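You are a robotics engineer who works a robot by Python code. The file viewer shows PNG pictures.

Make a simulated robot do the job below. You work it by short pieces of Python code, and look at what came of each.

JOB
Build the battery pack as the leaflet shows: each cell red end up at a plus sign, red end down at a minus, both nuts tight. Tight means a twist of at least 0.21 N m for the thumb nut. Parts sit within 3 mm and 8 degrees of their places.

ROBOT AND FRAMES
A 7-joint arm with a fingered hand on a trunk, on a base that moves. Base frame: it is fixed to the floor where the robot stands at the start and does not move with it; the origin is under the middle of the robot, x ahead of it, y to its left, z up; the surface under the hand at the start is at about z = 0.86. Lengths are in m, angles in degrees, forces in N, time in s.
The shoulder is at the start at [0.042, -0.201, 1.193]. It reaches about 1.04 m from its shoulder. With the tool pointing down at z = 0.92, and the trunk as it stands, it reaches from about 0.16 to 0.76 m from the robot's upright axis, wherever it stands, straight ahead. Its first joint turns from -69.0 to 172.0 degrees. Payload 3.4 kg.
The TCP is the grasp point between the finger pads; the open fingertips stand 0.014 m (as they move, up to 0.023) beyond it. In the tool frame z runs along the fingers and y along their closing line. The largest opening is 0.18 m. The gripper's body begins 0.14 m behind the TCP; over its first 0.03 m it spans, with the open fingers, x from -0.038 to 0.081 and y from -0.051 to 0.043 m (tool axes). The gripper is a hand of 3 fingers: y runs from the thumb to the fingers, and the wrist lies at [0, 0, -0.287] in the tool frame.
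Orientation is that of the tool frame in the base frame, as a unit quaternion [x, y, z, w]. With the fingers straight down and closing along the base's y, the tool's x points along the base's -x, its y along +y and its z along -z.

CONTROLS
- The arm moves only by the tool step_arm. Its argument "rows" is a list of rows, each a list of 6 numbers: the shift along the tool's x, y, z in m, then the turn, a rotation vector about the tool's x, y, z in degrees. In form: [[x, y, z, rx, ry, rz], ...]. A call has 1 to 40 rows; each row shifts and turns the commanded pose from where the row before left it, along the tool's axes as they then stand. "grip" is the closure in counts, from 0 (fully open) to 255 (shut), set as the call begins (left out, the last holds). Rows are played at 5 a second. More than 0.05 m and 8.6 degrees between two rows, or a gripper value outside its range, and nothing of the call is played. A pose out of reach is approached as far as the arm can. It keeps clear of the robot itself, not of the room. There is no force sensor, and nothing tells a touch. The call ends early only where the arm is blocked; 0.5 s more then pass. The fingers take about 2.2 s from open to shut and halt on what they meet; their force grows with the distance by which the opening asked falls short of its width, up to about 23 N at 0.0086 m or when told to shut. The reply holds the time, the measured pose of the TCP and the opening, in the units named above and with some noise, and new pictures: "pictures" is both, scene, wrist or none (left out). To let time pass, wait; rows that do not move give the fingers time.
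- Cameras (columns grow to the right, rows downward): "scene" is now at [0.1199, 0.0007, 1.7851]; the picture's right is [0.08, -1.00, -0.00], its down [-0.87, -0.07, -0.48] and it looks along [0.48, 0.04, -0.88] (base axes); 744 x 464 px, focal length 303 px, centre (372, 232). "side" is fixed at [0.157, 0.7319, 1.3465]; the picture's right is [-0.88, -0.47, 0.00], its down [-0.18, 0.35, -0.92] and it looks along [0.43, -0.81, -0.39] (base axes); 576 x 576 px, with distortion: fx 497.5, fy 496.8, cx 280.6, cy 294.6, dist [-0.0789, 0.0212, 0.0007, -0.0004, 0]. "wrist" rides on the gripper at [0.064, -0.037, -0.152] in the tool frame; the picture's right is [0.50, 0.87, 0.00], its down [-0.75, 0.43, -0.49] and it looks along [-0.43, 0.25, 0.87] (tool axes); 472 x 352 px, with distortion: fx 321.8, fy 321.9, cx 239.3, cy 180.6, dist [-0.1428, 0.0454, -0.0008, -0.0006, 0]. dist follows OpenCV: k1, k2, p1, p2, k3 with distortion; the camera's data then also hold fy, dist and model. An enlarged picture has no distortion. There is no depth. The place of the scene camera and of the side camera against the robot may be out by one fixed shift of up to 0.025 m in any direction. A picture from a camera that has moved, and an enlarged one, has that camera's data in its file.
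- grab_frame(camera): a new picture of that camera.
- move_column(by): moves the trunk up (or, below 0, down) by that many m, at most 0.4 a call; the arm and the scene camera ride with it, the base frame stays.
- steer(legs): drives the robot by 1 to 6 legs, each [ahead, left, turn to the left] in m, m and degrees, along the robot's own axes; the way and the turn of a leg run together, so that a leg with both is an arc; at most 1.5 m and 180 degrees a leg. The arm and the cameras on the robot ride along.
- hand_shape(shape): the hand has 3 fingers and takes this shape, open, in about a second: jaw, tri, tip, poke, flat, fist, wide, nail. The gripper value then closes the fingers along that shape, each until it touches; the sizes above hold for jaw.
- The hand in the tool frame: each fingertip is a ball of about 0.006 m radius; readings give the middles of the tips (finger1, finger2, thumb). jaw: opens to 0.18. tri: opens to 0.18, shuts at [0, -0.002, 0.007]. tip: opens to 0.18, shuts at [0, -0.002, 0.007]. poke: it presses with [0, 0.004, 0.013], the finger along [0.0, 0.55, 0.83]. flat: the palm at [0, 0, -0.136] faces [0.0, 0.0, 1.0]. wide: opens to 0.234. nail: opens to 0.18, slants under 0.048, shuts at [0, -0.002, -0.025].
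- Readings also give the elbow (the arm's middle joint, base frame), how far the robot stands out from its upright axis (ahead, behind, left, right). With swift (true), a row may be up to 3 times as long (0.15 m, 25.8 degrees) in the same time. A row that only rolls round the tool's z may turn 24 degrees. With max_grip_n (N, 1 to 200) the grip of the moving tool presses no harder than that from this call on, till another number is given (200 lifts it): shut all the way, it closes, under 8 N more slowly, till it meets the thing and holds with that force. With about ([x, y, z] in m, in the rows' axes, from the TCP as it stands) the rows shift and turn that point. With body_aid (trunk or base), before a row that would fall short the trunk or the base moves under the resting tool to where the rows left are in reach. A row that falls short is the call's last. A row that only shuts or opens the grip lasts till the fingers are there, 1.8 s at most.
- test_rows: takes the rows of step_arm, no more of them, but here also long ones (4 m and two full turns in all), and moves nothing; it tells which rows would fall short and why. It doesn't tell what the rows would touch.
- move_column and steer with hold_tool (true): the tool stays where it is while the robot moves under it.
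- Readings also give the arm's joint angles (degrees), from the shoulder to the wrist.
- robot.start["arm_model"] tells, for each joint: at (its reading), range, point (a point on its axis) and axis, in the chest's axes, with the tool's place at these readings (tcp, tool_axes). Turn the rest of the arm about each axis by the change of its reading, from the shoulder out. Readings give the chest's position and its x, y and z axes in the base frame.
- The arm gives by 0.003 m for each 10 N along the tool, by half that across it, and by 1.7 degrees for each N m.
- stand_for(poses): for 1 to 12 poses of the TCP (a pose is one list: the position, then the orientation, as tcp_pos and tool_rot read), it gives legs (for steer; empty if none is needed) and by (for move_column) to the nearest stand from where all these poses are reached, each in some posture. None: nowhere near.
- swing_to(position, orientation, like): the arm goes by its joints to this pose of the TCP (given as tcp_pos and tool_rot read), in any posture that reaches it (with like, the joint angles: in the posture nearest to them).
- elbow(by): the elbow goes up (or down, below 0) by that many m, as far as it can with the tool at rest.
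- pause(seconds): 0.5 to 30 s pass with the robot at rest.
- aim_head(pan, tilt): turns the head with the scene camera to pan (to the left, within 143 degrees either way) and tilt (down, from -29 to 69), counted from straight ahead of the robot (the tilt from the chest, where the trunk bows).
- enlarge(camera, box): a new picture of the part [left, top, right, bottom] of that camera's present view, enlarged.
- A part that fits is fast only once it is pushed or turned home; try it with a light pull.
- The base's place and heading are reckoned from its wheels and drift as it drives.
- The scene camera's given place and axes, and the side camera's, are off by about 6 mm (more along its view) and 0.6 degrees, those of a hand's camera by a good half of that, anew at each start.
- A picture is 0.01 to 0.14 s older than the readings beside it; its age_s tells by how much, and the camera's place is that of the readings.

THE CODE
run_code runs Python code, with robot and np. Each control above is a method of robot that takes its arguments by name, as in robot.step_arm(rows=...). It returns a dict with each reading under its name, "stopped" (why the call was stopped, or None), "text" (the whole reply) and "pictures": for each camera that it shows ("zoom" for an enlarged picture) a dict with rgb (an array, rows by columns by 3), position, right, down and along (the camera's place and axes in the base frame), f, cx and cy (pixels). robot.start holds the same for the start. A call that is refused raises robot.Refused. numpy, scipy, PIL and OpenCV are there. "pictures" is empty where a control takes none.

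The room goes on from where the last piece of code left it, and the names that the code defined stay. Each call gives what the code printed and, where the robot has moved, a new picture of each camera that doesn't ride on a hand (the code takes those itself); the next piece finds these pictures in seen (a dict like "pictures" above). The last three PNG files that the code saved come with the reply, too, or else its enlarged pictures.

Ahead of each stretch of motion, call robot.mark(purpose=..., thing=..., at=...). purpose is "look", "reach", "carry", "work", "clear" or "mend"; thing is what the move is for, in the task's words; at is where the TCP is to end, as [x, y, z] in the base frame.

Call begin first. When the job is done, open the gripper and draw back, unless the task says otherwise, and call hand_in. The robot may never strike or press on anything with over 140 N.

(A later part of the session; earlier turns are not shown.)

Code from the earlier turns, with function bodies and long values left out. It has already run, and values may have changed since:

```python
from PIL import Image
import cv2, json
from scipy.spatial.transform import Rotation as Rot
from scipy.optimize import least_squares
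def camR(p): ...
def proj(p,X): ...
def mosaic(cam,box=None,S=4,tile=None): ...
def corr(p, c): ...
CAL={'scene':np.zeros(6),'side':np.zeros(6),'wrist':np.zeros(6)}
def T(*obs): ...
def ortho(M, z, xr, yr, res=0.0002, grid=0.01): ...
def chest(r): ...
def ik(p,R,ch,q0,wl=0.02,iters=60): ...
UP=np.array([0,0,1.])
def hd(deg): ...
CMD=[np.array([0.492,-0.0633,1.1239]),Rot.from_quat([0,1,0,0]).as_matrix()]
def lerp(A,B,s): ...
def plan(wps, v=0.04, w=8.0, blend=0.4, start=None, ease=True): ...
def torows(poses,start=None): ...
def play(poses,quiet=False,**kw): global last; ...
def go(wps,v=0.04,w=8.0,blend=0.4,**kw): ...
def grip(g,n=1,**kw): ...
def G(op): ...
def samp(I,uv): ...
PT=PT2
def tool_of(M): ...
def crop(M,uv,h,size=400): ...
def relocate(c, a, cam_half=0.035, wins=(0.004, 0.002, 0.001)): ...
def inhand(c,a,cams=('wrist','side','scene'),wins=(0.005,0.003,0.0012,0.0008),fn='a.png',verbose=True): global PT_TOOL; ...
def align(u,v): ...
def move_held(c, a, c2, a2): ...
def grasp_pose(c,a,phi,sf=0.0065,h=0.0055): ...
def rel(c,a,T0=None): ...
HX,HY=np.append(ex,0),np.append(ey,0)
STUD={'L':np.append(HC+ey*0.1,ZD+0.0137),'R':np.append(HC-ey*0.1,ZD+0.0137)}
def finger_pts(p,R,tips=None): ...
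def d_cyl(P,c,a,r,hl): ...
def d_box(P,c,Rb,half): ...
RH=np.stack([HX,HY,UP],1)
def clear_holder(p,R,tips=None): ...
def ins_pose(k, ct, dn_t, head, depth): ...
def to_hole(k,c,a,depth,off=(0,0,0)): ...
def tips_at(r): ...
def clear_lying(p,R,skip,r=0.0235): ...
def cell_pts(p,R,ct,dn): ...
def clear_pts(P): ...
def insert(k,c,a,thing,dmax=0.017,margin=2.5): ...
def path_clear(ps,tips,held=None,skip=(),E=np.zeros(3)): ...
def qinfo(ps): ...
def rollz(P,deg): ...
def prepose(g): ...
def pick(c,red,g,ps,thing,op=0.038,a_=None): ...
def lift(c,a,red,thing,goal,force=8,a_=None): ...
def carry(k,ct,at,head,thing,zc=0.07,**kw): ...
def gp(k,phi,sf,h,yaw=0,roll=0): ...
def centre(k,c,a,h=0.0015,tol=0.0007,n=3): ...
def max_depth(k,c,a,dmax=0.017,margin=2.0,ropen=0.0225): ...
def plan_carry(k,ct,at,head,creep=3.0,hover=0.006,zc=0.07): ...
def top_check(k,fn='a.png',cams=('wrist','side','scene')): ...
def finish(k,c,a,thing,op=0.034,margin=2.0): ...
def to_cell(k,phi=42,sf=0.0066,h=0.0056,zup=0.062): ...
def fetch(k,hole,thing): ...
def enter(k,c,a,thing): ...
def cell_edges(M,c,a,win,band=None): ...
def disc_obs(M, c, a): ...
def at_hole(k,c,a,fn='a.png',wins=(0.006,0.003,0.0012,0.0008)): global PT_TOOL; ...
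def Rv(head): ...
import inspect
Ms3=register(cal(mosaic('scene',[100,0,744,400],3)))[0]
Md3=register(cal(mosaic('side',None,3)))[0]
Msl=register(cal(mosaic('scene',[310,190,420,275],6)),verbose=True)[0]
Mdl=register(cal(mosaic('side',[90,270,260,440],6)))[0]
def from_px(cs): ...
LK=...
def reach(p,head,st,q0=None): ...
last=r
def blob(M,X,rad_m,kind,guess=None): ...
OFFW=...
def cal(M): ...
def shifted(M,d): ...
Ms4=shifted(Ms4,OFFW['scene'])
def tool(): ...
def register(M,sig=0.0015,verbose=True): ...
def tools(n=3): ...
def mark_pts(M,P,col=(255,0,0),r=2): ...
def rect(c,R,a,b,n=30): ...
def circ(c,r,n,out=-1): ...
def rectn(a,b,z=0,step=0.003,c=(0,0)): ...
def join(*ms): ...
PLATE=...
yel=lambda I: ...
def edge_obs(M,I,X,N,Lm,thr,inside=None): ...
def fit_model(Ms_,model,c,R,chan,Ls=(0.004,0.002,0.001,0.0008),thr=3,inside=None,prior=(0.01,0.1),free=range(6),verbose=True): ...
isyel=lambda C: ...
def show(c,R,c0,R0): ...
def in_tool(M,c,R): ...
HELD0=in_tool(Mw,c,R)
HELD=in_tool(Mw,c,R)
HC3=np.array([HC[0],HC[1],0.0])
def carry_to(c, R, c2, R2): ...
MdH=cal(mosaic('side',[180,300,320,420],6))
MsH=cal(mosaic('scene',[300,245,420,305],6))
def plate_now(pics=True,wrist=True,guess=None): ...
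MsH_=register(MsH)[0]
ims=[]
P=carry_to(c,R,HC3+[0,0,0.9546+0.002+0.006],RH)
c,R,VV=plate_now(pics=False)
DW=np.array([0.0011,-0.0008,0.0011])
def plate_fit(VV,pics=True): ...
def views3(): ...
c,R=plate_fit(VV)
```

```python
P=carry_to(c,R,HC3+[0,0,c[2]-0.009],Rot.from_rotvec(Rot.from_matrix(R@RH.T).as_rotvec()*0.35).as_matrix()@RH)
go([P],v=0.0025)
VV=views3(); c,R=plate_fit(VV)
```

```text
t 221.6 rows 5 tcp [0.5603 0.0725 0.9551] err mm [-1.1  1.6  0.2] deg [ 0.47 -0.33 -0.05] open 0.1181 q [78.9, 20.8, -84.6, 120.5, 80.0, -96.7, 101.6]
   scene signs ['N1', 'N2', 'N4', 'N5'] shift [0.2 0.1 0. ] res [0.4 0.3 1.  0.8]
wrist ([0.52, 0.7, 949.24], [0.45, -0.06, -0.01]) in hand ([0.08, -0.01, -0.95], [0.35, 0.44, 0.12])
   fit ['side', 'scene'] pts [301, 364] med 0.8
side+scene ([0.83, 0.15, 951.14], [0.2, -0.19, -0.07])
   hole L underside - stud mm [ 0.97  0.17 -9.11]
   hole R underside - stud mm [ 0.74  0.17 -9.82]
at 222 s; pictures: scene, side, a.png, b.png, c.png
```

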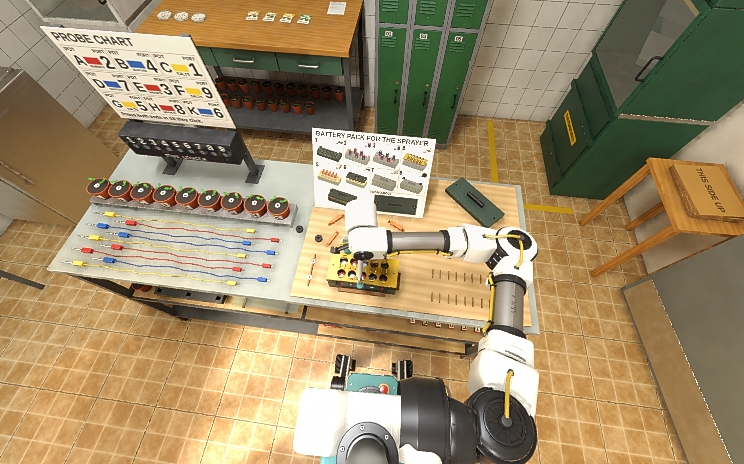

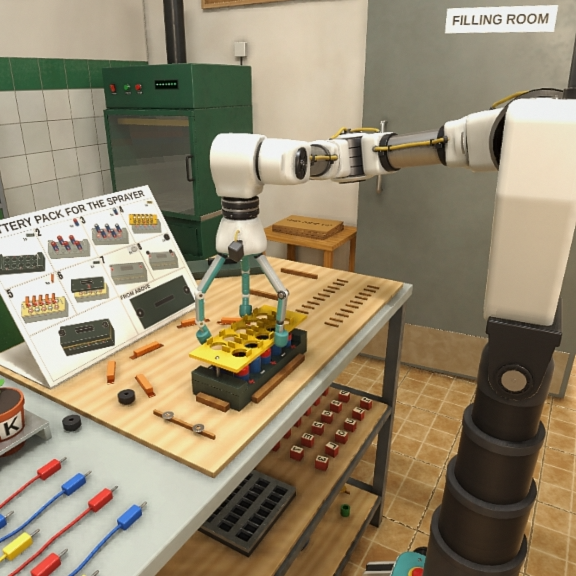

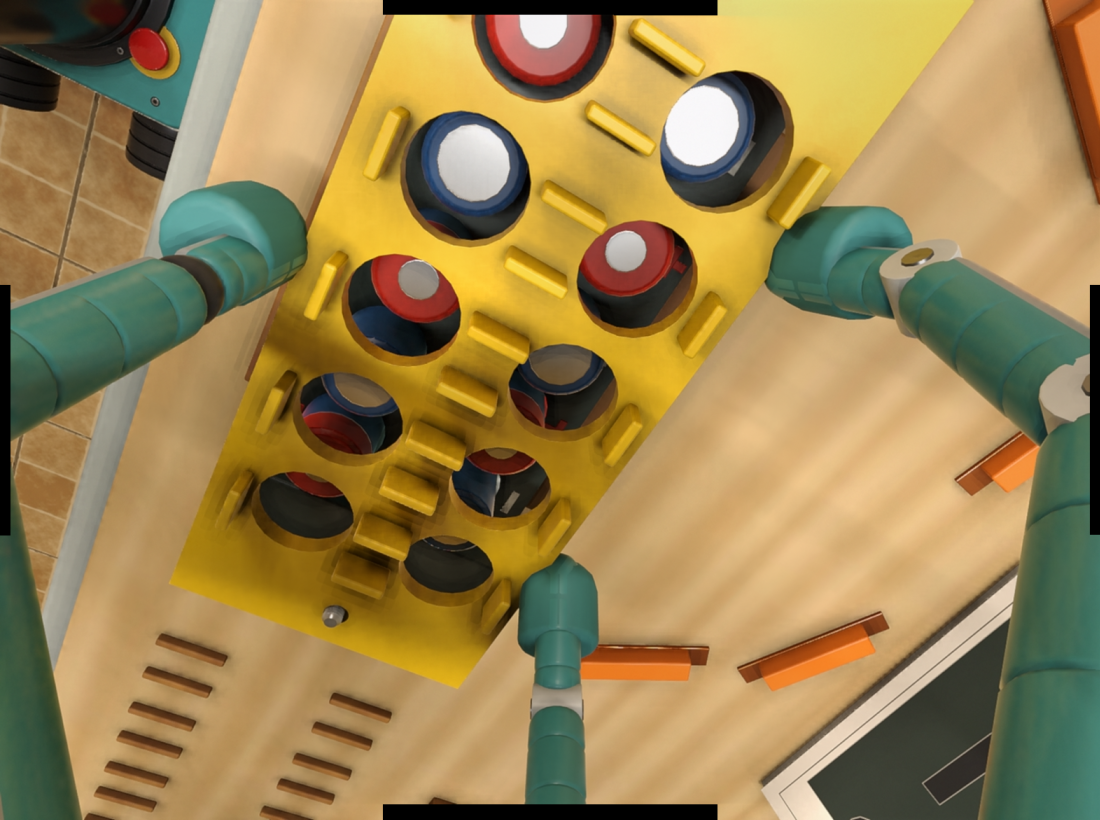

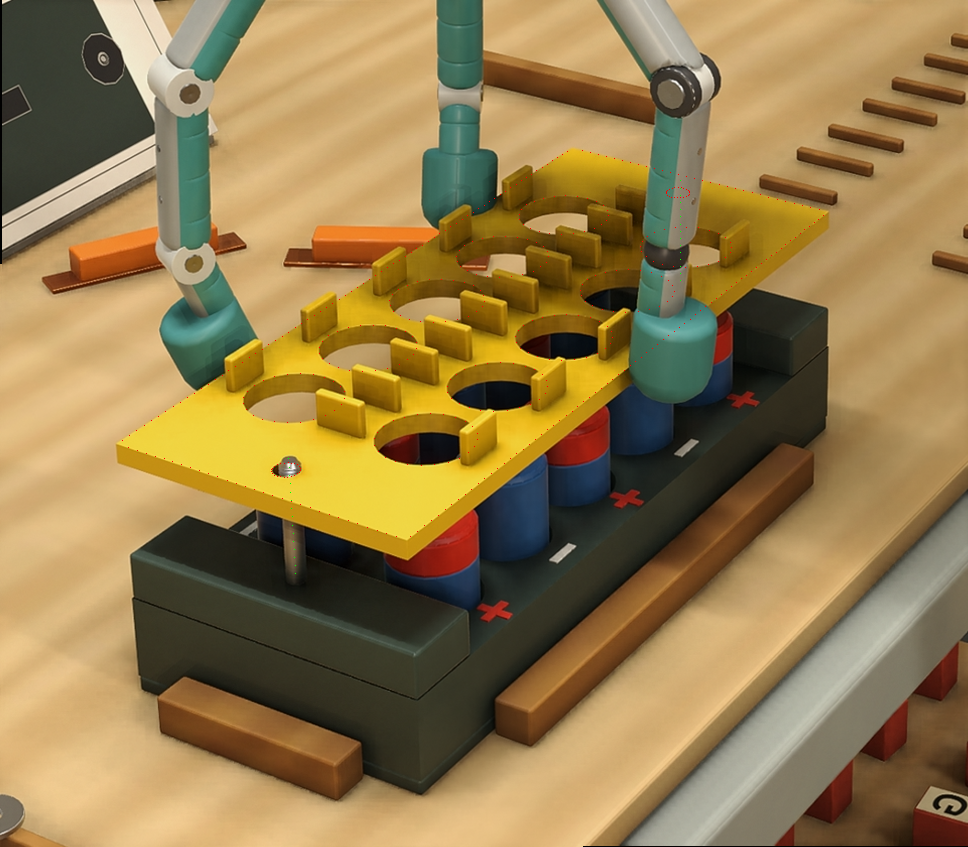

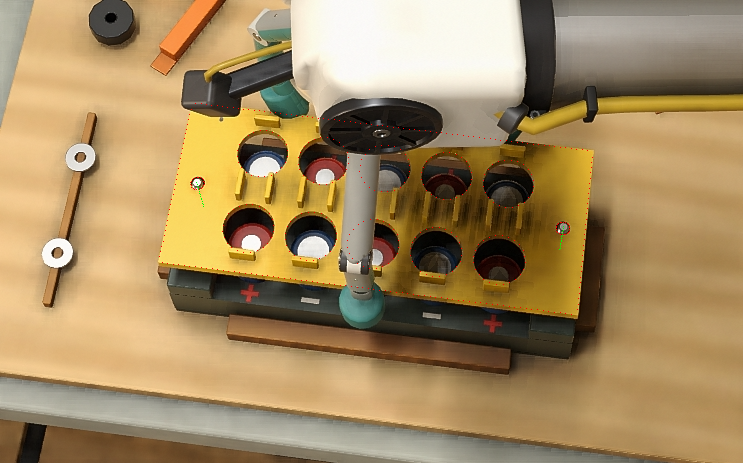

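```python
P=(CMD[0]+(HC3+[0,0,0.9245]-c),CMD[1])
go([(CMD[0]+(P[0]-CMD[0])*[1,1,0.4],P[1],0.005),(P[0],P[1],0.003)])
VV=views3(); c,R=plate_fit(VV); print(last['fingertips'])
```

```text
t 224.0 rows 9 tcp [0.5592 0.0742 0.9291] err mm [-1.4  3.4  0.8] deg [ 0.47 -0.33 -0.05] open 0.1201 q [76.8, 20.8, -86.6, 120.0, 76.9, -95.3, 101.3]
   scene no signs
wrist ([-0.22, 2.15, 924.67], [-0.04, -0.1, -0.08]) in hand ([0.68, 0.03, -1.44], [-0.14, 0.43, 0.08])
   fit ['side', 'scene'] pts [303, 309] med 0.89
side+scene ([0.41, 0.72, 925.79], [-0.39, -0.3, -0.23])
   hole L underside - stud mm [  0.85   0.68 -35.48]
   hole R underside - stud mm [  0.03   0.69 -34.13]
[[0.0541, 0.0336, 0.0081], [-0.0542, 0.0351, 0.0074], [0.0, -0.0695, 0.007]]
at 224 s; pictures: scene, side, a.png, b.png, c.png
```

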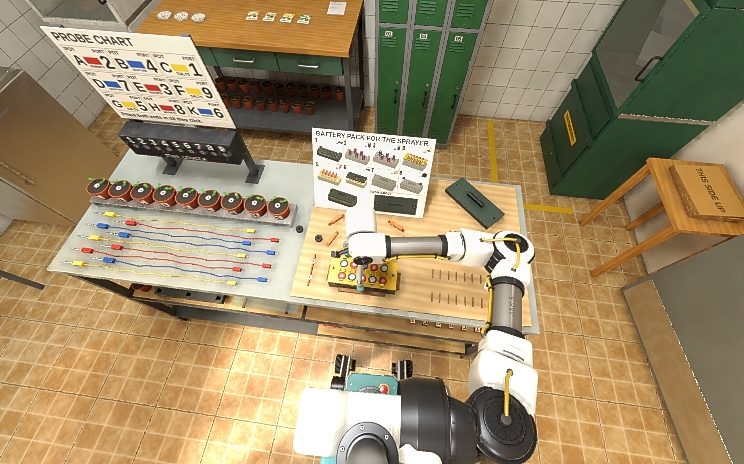

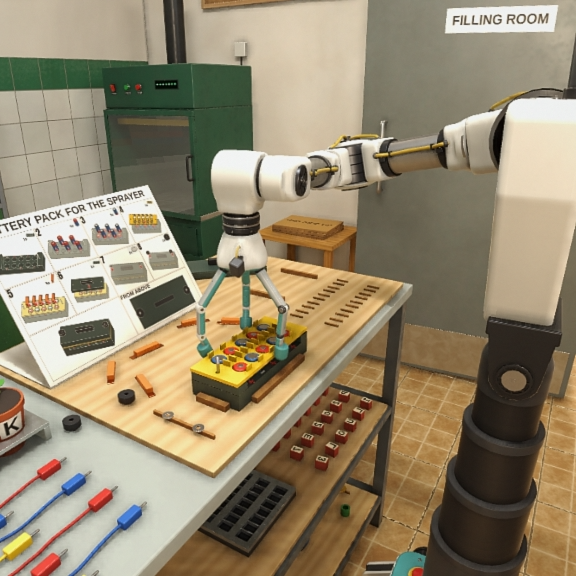

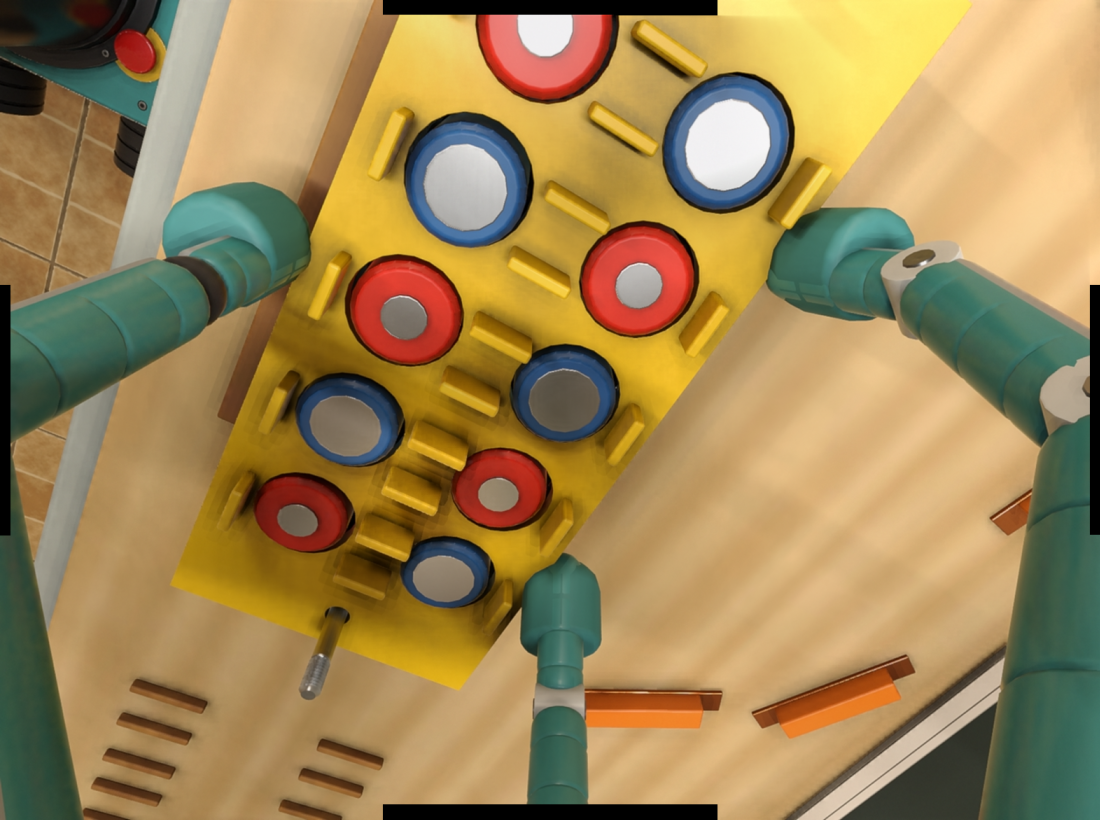

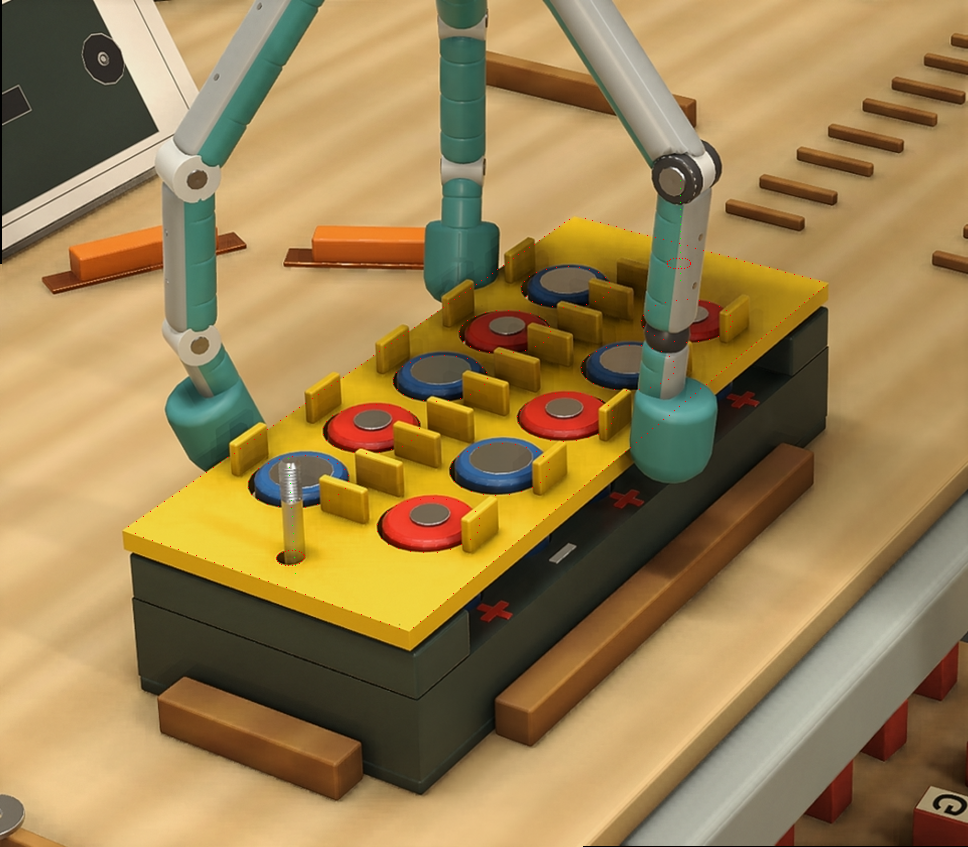

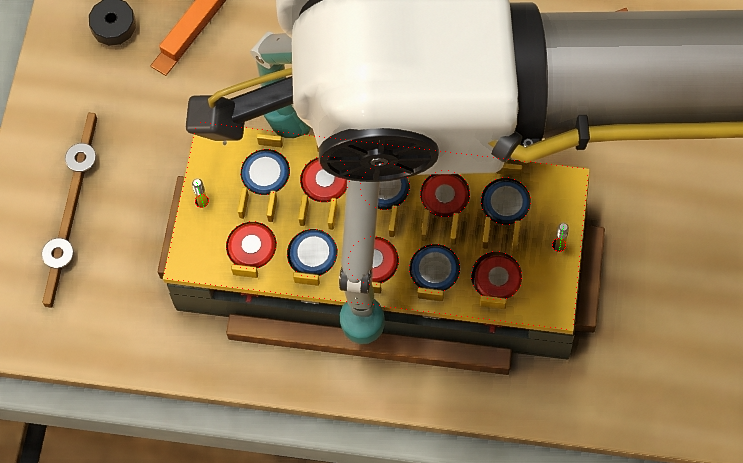

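```python
go([(CMD[0]+[-0.0003,-0.0008,-0.0026],CMD[1])],v=0.002)
robot.mark(purpose='clear',thing='yellow plate',at=list(map(float,CMD[0]+[0,0,0.05])))
grip(51,2)
VV=views3(); c,R=plate_fit(VV,pics=False); print(last['fingertips'])
Mw,Md_,Ms_=VV
cw,Rw=fit_model([Mw],PLATE,c-DW,R,yel,inside=isyel); Mw2_=shifted(Mw,c-cw); print(c-cw)
ims=[]
for h in (0.008,0.010):
    ims.append(np.hstack([ortho(M,c[2]+h,(0.49,0.60),(0.04,0.17),0.00025) for M in (Mw2_,Md_,Ms_)]))
Image.fromarray(np.vstack(ims)).save('a.png')
```

```text
t 225.8 rows 2 tcp [0.5604 0.0721 0.9258] err mm [0.1 2.1 0.1] deg [ 0.4  -0.08 -0.22] open 0.1196 q [76.5, 21.0, -86.8, 120.0, 76.6, -95.1, 101.2]
t 227.3 rows 2 tcp [0.5604 0.0718 0.9254] err mm [ 0.1  1.8 -0.3] deg [ 0.55 -0.25 -0.05] open 0.1435 q [76.5, 21.0, -86.8, 120.0, 76.5, -95.1, 101.2]
   scene no signs
wrist ([-1.28, 0.52, 922.32], [0.24, -0.14, -0.34]) in hand ([0.36, 0.54, -0.3], [0.25, 0.41, -0.1])
   fit ['side', 'scene'] pts [252, 285] med 0.77
side+scene ([-0.14, 0.0, 923.62], [0.05, -0.36, -0.37])
   hole L underside - stud mm [  0.55   0.01 -36.9 ]
   hole R underside - stud mm [ -0.74   0.01 -37.06]
[[0.0678, 0.0399, 0.0076], [-0.067, 0.0397, 0.0085], [0.0, -0.0781, 0.0065]]
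   fit ['wrist'] pts [320] med 1.02
[ 0.0011 -0.0006  0.0013]
at 227 s; pictures: scene, side, a.png
```

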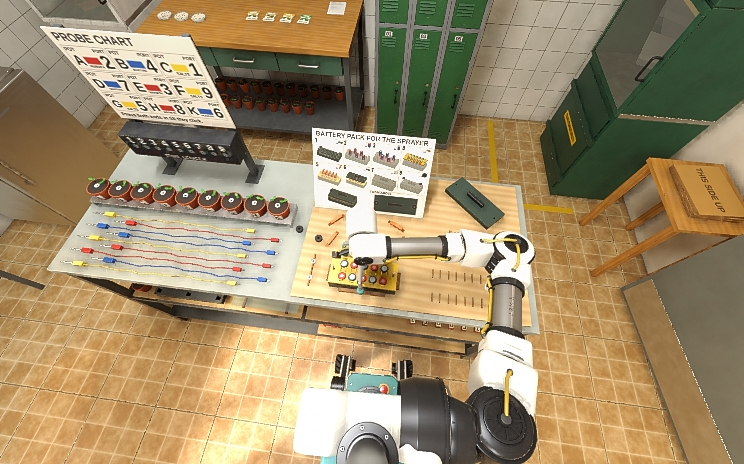

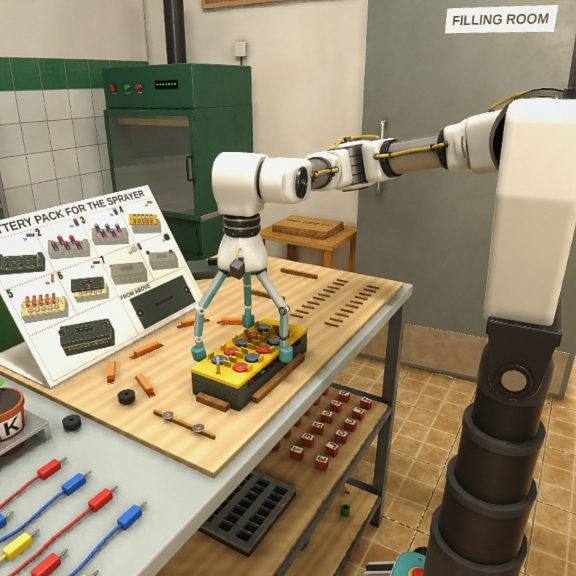

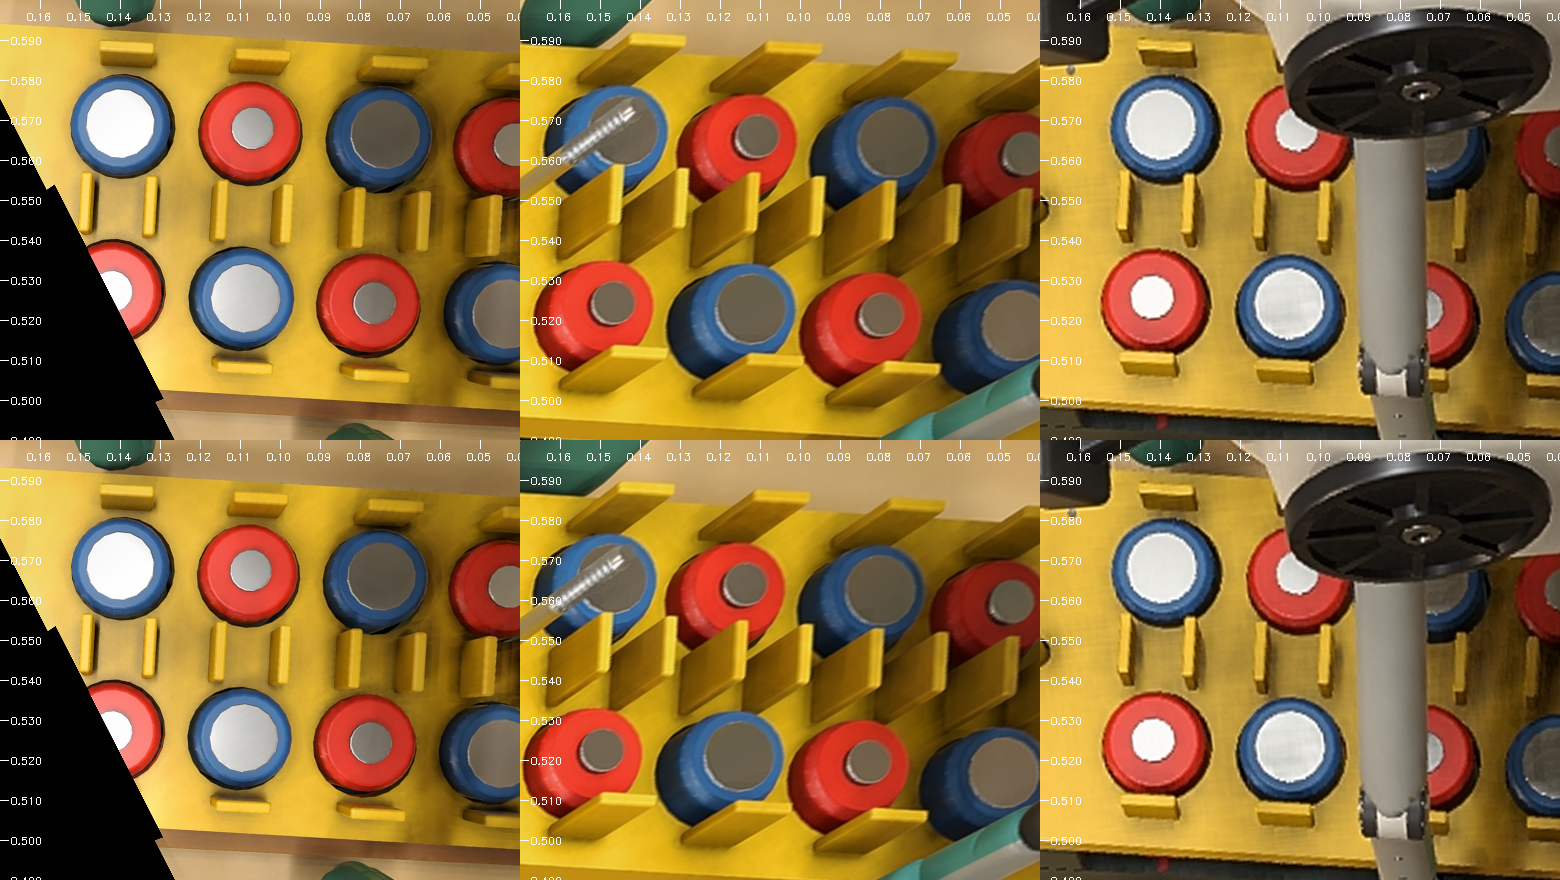

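```python
PL=(c.copy(),RH@Rot.from_euler('z',-0.35,degrees=True).as_matrix()); PL=(np.append(PL[0][:2],0.9237),PL[1])
OFFW['wrist']=OFFW['wrist']+np.array([0.0011,-0.0006,0.0013]); OFFW['scene']=OFFW['scene']+np.array([0.0002,0.0002,-0.0003])
SG=np.array([[i,j,k] for i in(-1,1) for j in(-1,1) for k in(-1,1)],float)
def sil(M,boxes,c,R,step=0.0015):
    o=R.T@(M['position']-c); hulls=[cv2.convexHull(proj(M,c+(np.array(b[0])+SG*np.array(b[1]))@R.T).astype(np.float32)) for b in boxes]
    P=[];Tn=[];N=[]
    for bi,(bc,h) in enumerate(boxes):
        bc=np.array(bc);h=np.array(h)
        for a in range(3):
            u,v=(a+1)%3,(a+2)%3
            for su in(-1,1):
                for sv in(-1,1):
                    fu=su*(o[u]-bc[u])>h[u]; fv=sv*(o[v]-bc[v])>h[v]
                    if fu==fv or h[a]<0.0012: continue
                    for t in np.arange(-h[a]+0.0012,h[a]-0.0011,step):
                        p=bc.copy();p[a]+=t;p[u]+=su*h[u];p[v]+=sv*h[v]; q=proj(M,c+R@p)[0]
                        ppm=M['f']/np.linalg.norm(c-M['position'])
                        if any(cv2.pointPolygonTest(H_,(float(q[0]),float(q[1])),True)>(-0.0001 if j>bi else 0.0002)*ppm for j,H_ in enumerate(hulls) if j!=bi): continue
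                        e=np.zeros(3);e[a]=1; n=np.zeros(3);n[u]=su;n[v]=sv; P.append(p);Tn.append(e);N.append(n/2**.5)
    return np.array(P),np.array(N),np.array(Tn)
def edge_obs2(M,I,X,N,Tn,Lm,thr,inside=None,outside=None):
    uv=proj(M,X); t=proj(M,X+Tn*1e-4)-uv; t/=np.linalg.norm(t,axis=1,keepdims=True)+1e-12; n=np.stack([-t[:,1],t[:,0]],1)
    n*=np.sign(((proj(M,X+N*1e-4)-uv)*n).sum(1))[:,None]
    ppm=M['f']/np.linalg.norm(X-M['position'],axis=1); L=np.maximum(Lm*ppm,2.5); s=np.linspace(-1,1,41)
    U=uv[:,None]+n[:,None]*(L[:,None]*s)[...,None]; H,W=I.shape
    ok=(U[...,0].min(1)>3)&(U[...,0].max(1)<W-4)&(U[...,1].min(1)>3)&(U[...,1].max(1)<H-4)
    pr=cv2.remap(I,U[...,0].astype(np.float32),U[...,1].astype(np.float32),cv2.INTER_CUBIC); ok&=samp(M['rgb'].max(2),U).min(1)>4
    g=-np.gradient(pr,axis=1)/(L[:,None]/20); sc=g*np.exp(-0.5*(s/0.8)**2); k=np.clip(sc.argmax(1),1,39); i=np.arange(len(k))
    a,b,c=g[i,k-1],g[i,k],g[i,k+1]; sub=np.clip(0.5*(a-c)/np.minimum(a-2*b+c,-1e-6),-1,1); ok&=(b>thr)&(k>1)&(k<39)
    E=uv+n*(L*(k+sub-20)/20)[:,None]
    if inside is not None: ok&=inside(samp(M['rgb'],(E-n*3)[None])[0])
    if outside is not None: ok&=outside(samp(M['rgb'],(E+n*3)[None])[0])
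    return E,n,ok,ppm
def fit_sil(Ms_,boxes,c,R,chan,Ls=(0.003,0.002,0.001,0.0008),thr=5,inside=None,outside=None,prior=(0.005,)*3+(0.05,)*3,verbose=True,draw=None,pad=0.05):
    Is=[cv2.GaussianBlur(chan(M['rgb'].astype(np.float32)),(0,0),0.8) for M in Ms_]; c0,R0=np.array(c,float),R; x=np.zeros(6); pr=np.array(prior)
    def pose_(x): return c0+x[:3],Rot.from_rotvec(x[3:]).as_matrix()@R0
    for Lm in Ls:
        c,R=pose_(x); mods=[sil(M,boxes,c,R) if isinstance(boxes,list) else boxes(M,c,R) for M in Ms_]
        obs=[edge_obs2(M,I,c+m[0]@R.T,m[1]@R.T,m[2]@R.T,Lm,thr,inside,outside) for M,I,m in zip(Ms_,Is,mods)]
        def res(xx):
            c,R=pose_(xx)
            r=[((proj(M,c+m[0][ok]@R.T)-E[ok])*n[ok]).sum(1)/np.maximum(0.6,ppm[ok]*max(0.0002,Lm*0.15)) for M,m,(E,n,ok,ppm) in zip(Ms_,mods,obs) if ok.any()]
            r=np.concatenate(r) if r else np.zeros(0)
            return np.concatenate([np.sign(r)*np.sqrt(np.log1p(r**2))*0.6,xx/pr])
        s=least_squares(res,x,x_scale=1e-3); x=s.x
    c,R=pose_(x); sd=np.sqrt(np.diag(np.linalg.inv(s.jac.T@s.jac)))
    if verbose: print('   sil',[M['cam'] for M in Ms_],[int(o[2].sum()) for o in obs],'med',round(float(np.median(np.abs(s.fun))),2),'sd',np.round(sd[:3]*1000,2),np.round(np.degrees(sd[3:]),2))
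    if draw:
        ims=[]
        for M,m,o in zip(Ms_,mods,obs):
            im,A,s_=crop(M,proj(M,c)[0],pad*M['f']/np.linalg.norm(c-M['position']),520)
            for q,k in zip(proj(M,c+m[0]@R.T),o[2]): u=A@np.append(q,1); cv2.circle(im,(int(round(u[0])),int(round(u[1]))),1,(0,255,0) if k else (255,255,255),-1)
            ims.append(im)
        Image.fromarray(np.hstack(ims)).save(draw)
    return c,R
def linkness(I):
    R_,G_,B_=I[...,0]+1e-3,I[...,1],I[...,2]; sat=(R_-B_)/R_; hue=(G_-B_)/np.maximum(R_-B_,1)
    f=lambda x:np.clip(x+0.5,0,1)
    return 100*f((sat-0.62)/0.25)*f((0.63-hue)/0.3)*f((hue-0.13)/0.2)
notteal=lambda C:~((C[:,1]>C[:,0]+8))
islink=lambda C:linkness(C)>40
LBOX=[((0,0,0.00075),(0.0365,0.0059,0.00075)),((0,0,0.0065),(0.0257,0.0057,0.005))]
Rz=lambda a:Rot.from_euler('z',a,degrees=True).as_matrix()
LP={}
for k,(p,h) in LK.items():
    c_,R_=fit_sil([Msl,Mdl,Ms4],LBOX,np.append(p[:2],0.8733),Rz(h),linkness,inside=islink,outside=notteal,prior=(0.005,)*3+(0.001,0.001,0.05),draw={'E':'a.png','C':'b.png'}.get(k))
    LP[k]=(c_,Rz(np.degrees(np.arctan2(R_[1,0],R_[0,0])))); print(k,c_,np.degrees(np.arctan2(R_[1,0],R_[0,0])).round(2))
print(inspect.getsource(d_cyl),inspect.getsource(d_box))
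```

```text
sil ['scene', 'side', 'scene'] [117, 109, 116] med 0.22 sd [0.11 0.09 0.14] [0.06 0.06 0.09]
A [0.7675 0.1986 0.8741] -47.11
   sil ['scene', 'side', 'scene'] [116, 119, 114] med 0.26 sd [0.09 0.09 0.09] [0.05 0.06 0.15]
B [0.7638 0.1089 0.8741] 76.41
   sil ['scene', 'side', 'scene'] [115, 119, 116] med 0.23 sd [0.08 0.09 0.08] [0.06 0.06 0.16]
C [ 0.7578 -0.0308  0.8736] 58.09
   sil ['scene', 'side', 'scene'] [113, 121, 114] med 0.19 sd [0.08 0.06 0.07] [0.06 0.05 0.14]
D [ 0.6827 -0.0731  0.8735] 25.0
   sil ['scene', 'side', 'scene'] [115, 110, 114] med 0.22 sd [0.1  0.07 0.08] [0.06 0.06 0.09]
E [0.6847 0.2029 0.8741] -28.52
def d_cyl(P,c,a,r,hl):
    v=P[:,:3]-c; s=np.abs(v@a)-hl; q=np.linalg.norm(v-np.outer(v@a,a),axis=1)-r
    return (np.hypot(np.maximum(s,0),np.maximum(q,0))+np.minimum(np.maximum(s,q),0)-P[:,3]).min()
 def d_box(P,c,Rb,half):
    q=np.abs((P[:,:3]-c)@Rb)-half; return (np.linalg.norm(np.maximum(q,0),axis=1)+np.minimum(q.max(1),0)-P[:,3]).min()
at 227 s; pictures: b.png, a.png
```

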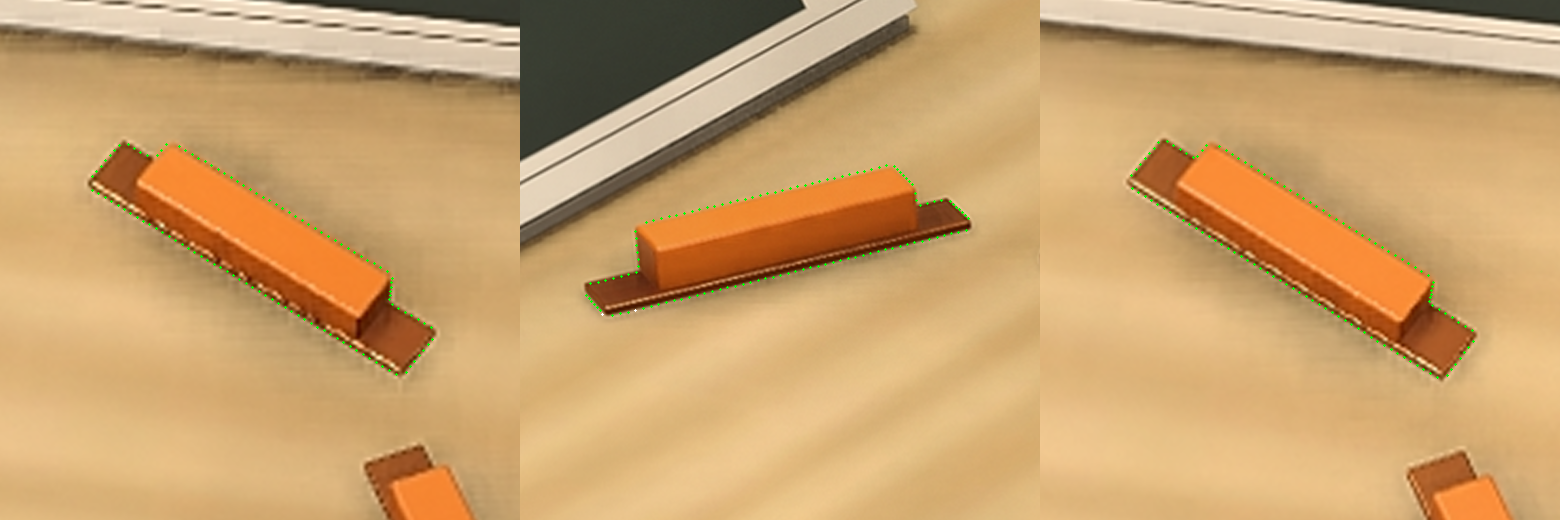

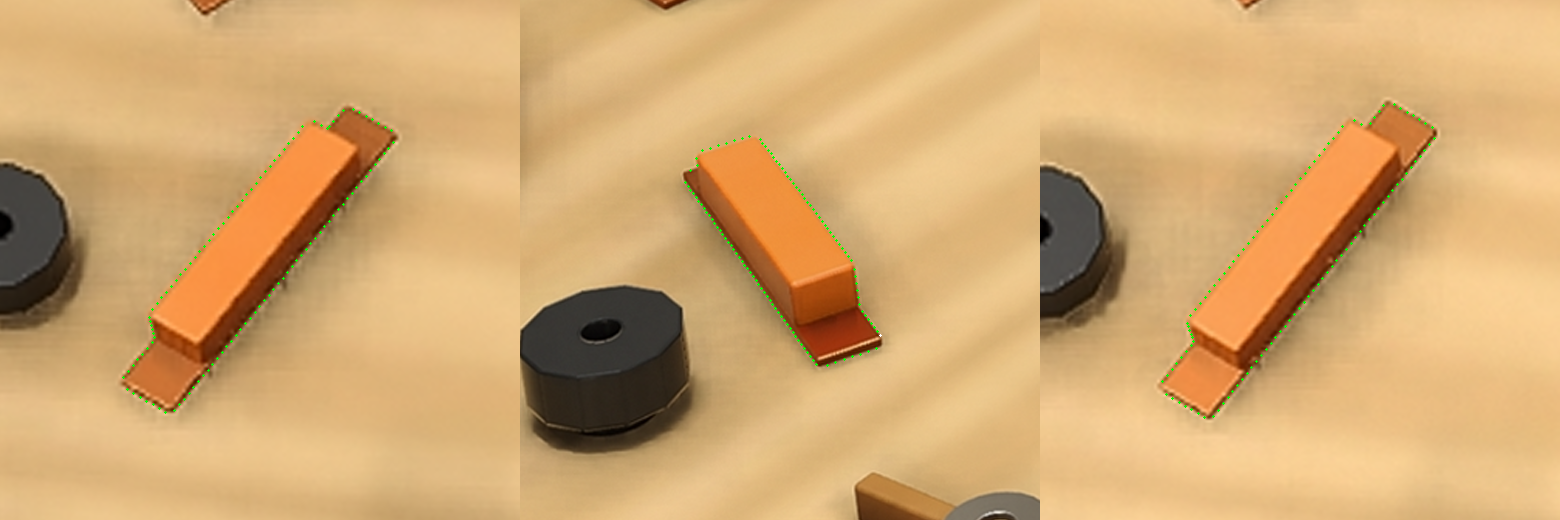

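```python
def cal(M):
    q=corr(M,CAL[M['cam']]); q['position']=q['position']+OFFW[M['cam']]
    if M['cam']=='wrist':
        p,R=tool_of(M); q['tool_in_cam']=(camR(q).T@(p+OFFW['wrist']-q['position']),camR(q).T@R)
    return q
def tool_from(M): return M['position']+camR(M)@M['tool_in_cam'][0],camR(M)@M['tool_in_cam'][1]
def in_tool(M,c,R):
    p,Rt=tool_from(M); return Rt.T@(c-p),Rt.T@R
LZ=0.8737
def lgrasp(c,head,s=0.0):
    # s: shift along the tool's x
    R=Rv(head); return (np.array([c[0],c[1],c[2]+0.0152])-hd(head)*0.004+R[:,0]*s,R)
HEADS={'E':241.48,'A':222.89,'B':346.41,'C':328.09,'D':295.0}
SLOT={j:PL[0]+PL[1]@[0,(3-j)*0.034,0.0048] for j in range(1,6)}; SH=np.degrees(np.arctan2(PL[1][1,0],PL[1][0,0]))+270
for r_ in (0.024,0.022,0.020):
    for s in (0,-0.004,0.004):
        g=lgrasp(np.append(LP['E'][0][:2],LZ),HEADS['E'],s); P=finger_pts(*g,tips_at(r_))
        print('E r',r_,'s',s,'nut',round(d_cyl(P,PT['NA']-[0,0,0.007],UP,0.014,0.007)*1000,1),'block',round(d_box(P,LP['E'][0]+[0,0,0.0065],LP['E'][1],np.array([0.0257,0.006,0.005]))*1000,1))
for s in (0,0.008,0.009,0.010,-0.009):
    g=lgrasp(SLOT[5]+[0,0,0.003],SH,s)
    print('slot5 s',s,[round(d_cyl(finger_pts(*g,tips_at(r_)),STUD['R']+[0,0,0.018],UP,0.003,0.018)*1000,1) for r_ in (0.015,0.018,0.021,0.024)])
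def reach2(P):
    q,e,m=ik(P[0],P[1],chest(last),np.array(last['joint angles']),iters=150); return np.round(q).astype(int).tolist(),round(e*1000,1)
for k in HEADS: print(k,reach2(lgrasp(np.append(LP[k][0][:2],LZ),HEADS[k])))
print(tools(),CMD)
```

```text
E r 0.024 s 0 nut -0.5 block 3.8
E r 0.024 s -0.004 nut -0.3 block 3.8
E r 0.024 s 0.004 nut -0.0 block 3.8
E r 0.022 s 0 nut 0.3 block 2.8
E r 0.022 s -0.004 nut 0.7 block 2.8
E r 0.022 s 0.004 nut 0.5 block 2.8
E r 0.02 s 0 nut 1.1 block 1.8
E r 0.02 s -0.004 nut 1.9 block 1.8
E r 0.02 s 0.004 nut 1.1 block 1.8
slot5 s 0 [np.float64(-2.4), np.float64(-3.6), np.float64(-6.0), np.float64(-6.3)]
slot5 s 0.008 [np.float64(1.7), np.float64(0.7), np.float64(0.1), np.float64(-0.4)]
slot5 s 0.009 [np.float64(2.5), np.float64(1.5), np.float64(1.0), np.float64(0.6)]
slot5 s 0.01 [np.float64(3.3), np.float64(2.4), np.float64(2.0), np.float64(1.6)]
slot5 s -0.009 [np.float64(1.3), np.float64(0.2), np.float64(-0.4), np.float64(-0.9)]
E ([82, -4, -95, 74, 83, -83, 18], np.float64(0.0))
A ([80, -15, -90, 43, 81, -85, 16], np.float64(0.0))
B ([82, 3, -93, 69, 83, -83, -100], np.float64(0.0))
C ([83, 23, -94, 86, 83, -82, -84], np.float64(0.0))
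D ([83, 34, -95, 105, 81, -82, -43], np.float64(0.0))
(array([0.5631, 0.0708, 0.9255]), array([[ 0.0546,  0.9985,  0.0085],
       [ 0.9985, -0.0546,  0.0003],
       [ 0.0008,  0.0084, -1.    ]])) [array([0.5603, 0.07  , 0.9257]), array([[ 0.0528,  0.9986,  0.0042],
       [ 0.9986, -0.0527, -0.0071],
       [-0.0068,  0.0046, -1.    ]])]
at 227 s; pictures: none, as the robot has not moved
```

```python
for r_ in (0.022,0.021):
    out=[]
    for s in np.arange(-0.011,0.0111,0.002):
        g=lgrasp(np.append(LP['E'][0][:2],LZ),HEADS['E'],s); P=finger_pts(*g,tips_at(r_))
        out.append((round(s*1000),round(float(d_cyl(P,PT['NA']-[0,0,0.007],UP,0.014,0.007))*1000,1)))
    print(r_,out)
print(Rv(241.48)[:,0])
for tilt in (0,3,6):
  for s in (0,-0.005,-0.009):
    g=lgrasp(np.append(LP['E'][0][:2],LZ),HEADS['E'],s)
    out=[]
    for sg_ in (1,-1):
        R_=g[1]@Rot.from_euler('y',sg_*tilt,degrees=True).as_matrix(); p_=g[0]+g[1][:,2]*0.007-R_[:,2]*0.007
        out.append(round(float(d_cyl(finger_pts(p_,R_,tips_at(0.022)),PT['NA']-[0,0,0.007],UP,0.014,0.007))*1000,1))
    print(tilt,s,out)
```

```text
0.022 [(-11, 2.8), (-9, 2.2), (-7, 1.5), (-5, 1.0), (-3, 0.5), (-1, 0.3), (1, 0.2), (3, 0.4), (5, 0.7), (7, 1.1), (9, 1.6), (11, 2.2)]
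0.021 [(-11, 3.4), (-9, 2.7), (-7, 2.1), (-5, 1.5), (-3, 1.1), (-1, 0.8), (1, 0.6), (3, 0.7), (5, 0.9), (7, 1.3), (9, 1.8), (11, 2.4)]
[-0.8787  0.4775  0.    ]
0 0 [0.3, 0.3]
0 -0.005 [1.0, 1.0]
0 -0.009 [2.2, 2.2]
3 0 [1.0, -0.3]
3 -0.005 [1.8, 0.2]
3 -0.009 [3.1, 1.0]
6 0 [1.5, -0.8]
6 -0.005 [2.8, -0.8]
6 -0.009 [4.1, -0.0]
at 227 s; pictures: none, as the robot has not moved
```

```python
LF0=PT['LN1']; LFn=np.array([-np.cos(np.radians(33))*HX[0],-np.cos(np.radians(33))*HX[1],np.sin(np.radians(33))])
lf=[T((Ms3,a),(Md3,b)) for a,b in [((660,582),(181,1217)),((946,611),(657,959)),((974,402),(483,601))]]; print(lf)
LF0=lf[0][0]; LFn=np.cross(lf[1][0]-lf[0][0],lf[2][0]-lf[1][0]); LFn/=np.linalg.norm(LFn); LFn*=-np.sign(LFn[0]); print(LFn)
LYL=dict(LP); PACKTOP=0.9336
def clear_all(P,skip=()):
    d={'pack':d_box(P,HC3+[0,0,(PACKTOP+0.873)/2],RH,np.array([0.047,0.112,(PACKTOP-0.873)/2])),
       'stud':min(d_cyl(P,STUD[k]+[0,0,0.018],UP,0.003,0.019) for k in 'LR'),
       'nut':min(d_cyl(P,PT[k]-[0,0,0.007],UP,0.014,0.007) for k in ('NA','NB')),
       'board':(P[:,2]-P[:,3]).min()-0.8733}
    m=(P[:,1]>lf[1][0][1]-0.01)
    if m.any(): d['leaflet']=((P[m,:3]-LF0)@LFn-P[m,3]).min()
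    for k,(c_,R_) in LYL.items(): d['link'+k]=d_box(P,c_+[0,0,0.006],R_,np.array([0.0365,0.006,0.0058]))
    return {k:v for k,v in d.items() if k not in skip}
def path_all(ps,r,e=np.zeros(3),extra=None,skip=()):
    out={}; rs=np.broadcast_to(r,(len(ps),)); A=tuple(CMD)
    for B,r_ in zip(ps,rs):
        for s in (0.5,1):
            p,R=lerp(A,B,s); P=finger_pts(p+e,R,tips_at(r_)); P=np.vstack([P,np.append(p+e+R@[0.07,-0.04,-0.16],0.03)])
            if extra is not None: P=np.vstack([P,np.hstack([p+e+extra[:,:3]@R.T,extra[:,3:]])])
            for k,v in clear_all(P,skip).items(): out[k]=min(out.get(k,9),v)
        A=B
    return {k:round(float(v)*1000,1) for k,v in out.items() if v<0.02}
E0=tools()[0]-CMD[0]; print(E0)
key='E'; SS={'E':-0.007,'A':0,'B':0,'C':0,'D':0.0095}
g=lgrasp(np.append(LP[key][0][:2],LZ),HEADS[key],SS[key]); hov=(g[0]+[0,0,0.017]-E0,g[1])
ps1=plan([(CMD[0]+[0,0,0.05],CMD[1])],v=0.025,ease=False)
ps2=plan([(ps1[-1][0]+[0.03,0.03,0.025],lerp(ps1[-1],hov,0.25)[1]),(hov[0]+[0,0,0.06],lerp(ps1[-1],hov,0.9)[1]),(hov[0],hov[1],0.018)],v=0.04,w=8,start=ps1[-1])
rs=np.concatenate([np.full(len(ps1),0.078),np.maximum(0.021,0.078-0.008*np.arange(len(ps2)))])
print(path_all(ps1+ps2,rs,E0),qinfo(ps1+ps2)); print(robot.test_rows(rows=torows(ps1+ps2))['text'][:200])
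```

```text
[(array([0.8184, 0.2896, 0.8797]), array([0.1, 0.1])), (array([ 0.8041, -0.1356,  0.8711]), array([0.5, 0.5])), (array([ 0.9468, -0.1377,  1.1381]), array([1.2, 1.2]))]
[-0.8818  0.0201  0.4712]
[ 0.0028  0.0009 -0.0002]
{'pack': 3.8, 'nut': 11.9, 'board': 19.4, 'linkE': 9.3} {'rows': 14, 'elbow': np.float64(120.0), 'q6': np.float64(-97.0), 'q7': np.float64(17.0), 'ikerr': np.float64(0.0)}
every row is in reach
fingertips at the last pose, as now bent (base frame): [[0.648, 0.273, 0.9], [0.767, 0.208, 0.899], [0.652, 0.136, 0.9]]
at 227 s; pictures: scene, side
```

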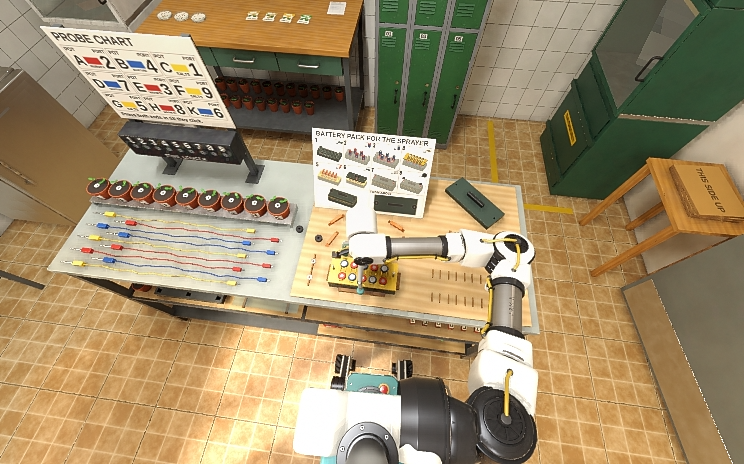

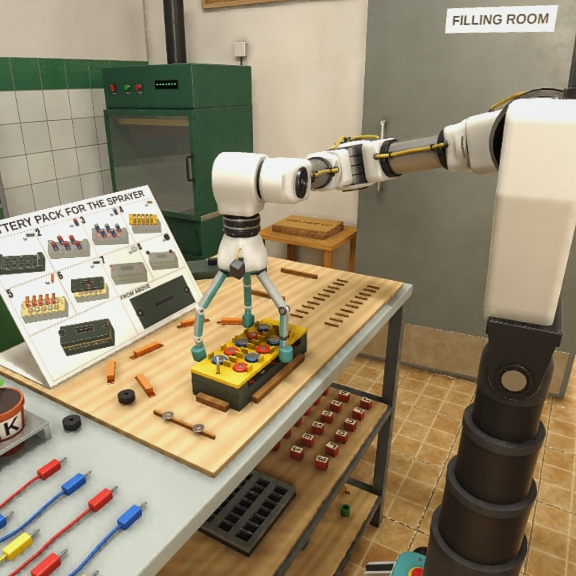

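```python
play(ps1,quiet=True)
robot.mark(purpose='reach',thing='link',at=list(map(float,g[0])))
play(ps2,grip=G(0.030),max_grip_n=200); print(last['fingertips'])
def wrist_on_link(k,fn='a.png'):
    # true tool pose from where the wrist camera sees the lying link
    Mw=cal(mosaic('wrist',None,3)); c0=np.append(LP[k][0][:2],LZ+ (LP[k][0][2]-0.8738))
    c_,R_=fit_sil([Mw],LBOX,c0,LP[k][1],linkness,Ls=(0.004,0.003,0.002,0.001,0.0008),inside=islink,outside=notteal,prior=(0.004,0.004,0.002,0.004,0.004,0.02),draw=fn,pad=0.055)
    p,Rt=tool_from(Mw); print('  link seen - known',show(c_,R_,c0,np.eye(3))[0],show(c_,R_,c0,LP[k][1])[1])
    return p-(c_-c0),Rt,Mw
tp,tR,Mw=wrist_on_link('E'); print('tool - grasp',np.round((tp-g[0])*1000,1),np.degrees(Rot.from_matrix(tR@g[1].T).as_rotvec()))
Image.fromarray(Mw['rgb']).save('b.png')
```

```text
t 231.2 rows 12 tcp [0.6887 0.2051 0.9078] err mm [-1.2  2.9  1.7] deg [0.39 0.14 0.17] open 0.0296 q [80.1, -3.7, -89.6, 75.2, 79.2, -88.1, 17.5]
[[0.0182, 0.0107, 0.0072], [-0.0176, 0.0109, 0.0068], [0.0005, -0.0208, 0.0074]]
   sil ['wrist'] [88] med 0.31 sd [0.29 0.07 0.62] [0.22 0.22 0.17]
  link seen - known [-0.28, 1.0, 0.34] [-0.1, 0.06, 0.22]
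tool - grasp [ 0.7  0.9 16.7] [0.2844 0.1699 0.1426]
at 231 s; pictures: scene, side, a.png, b.png
```

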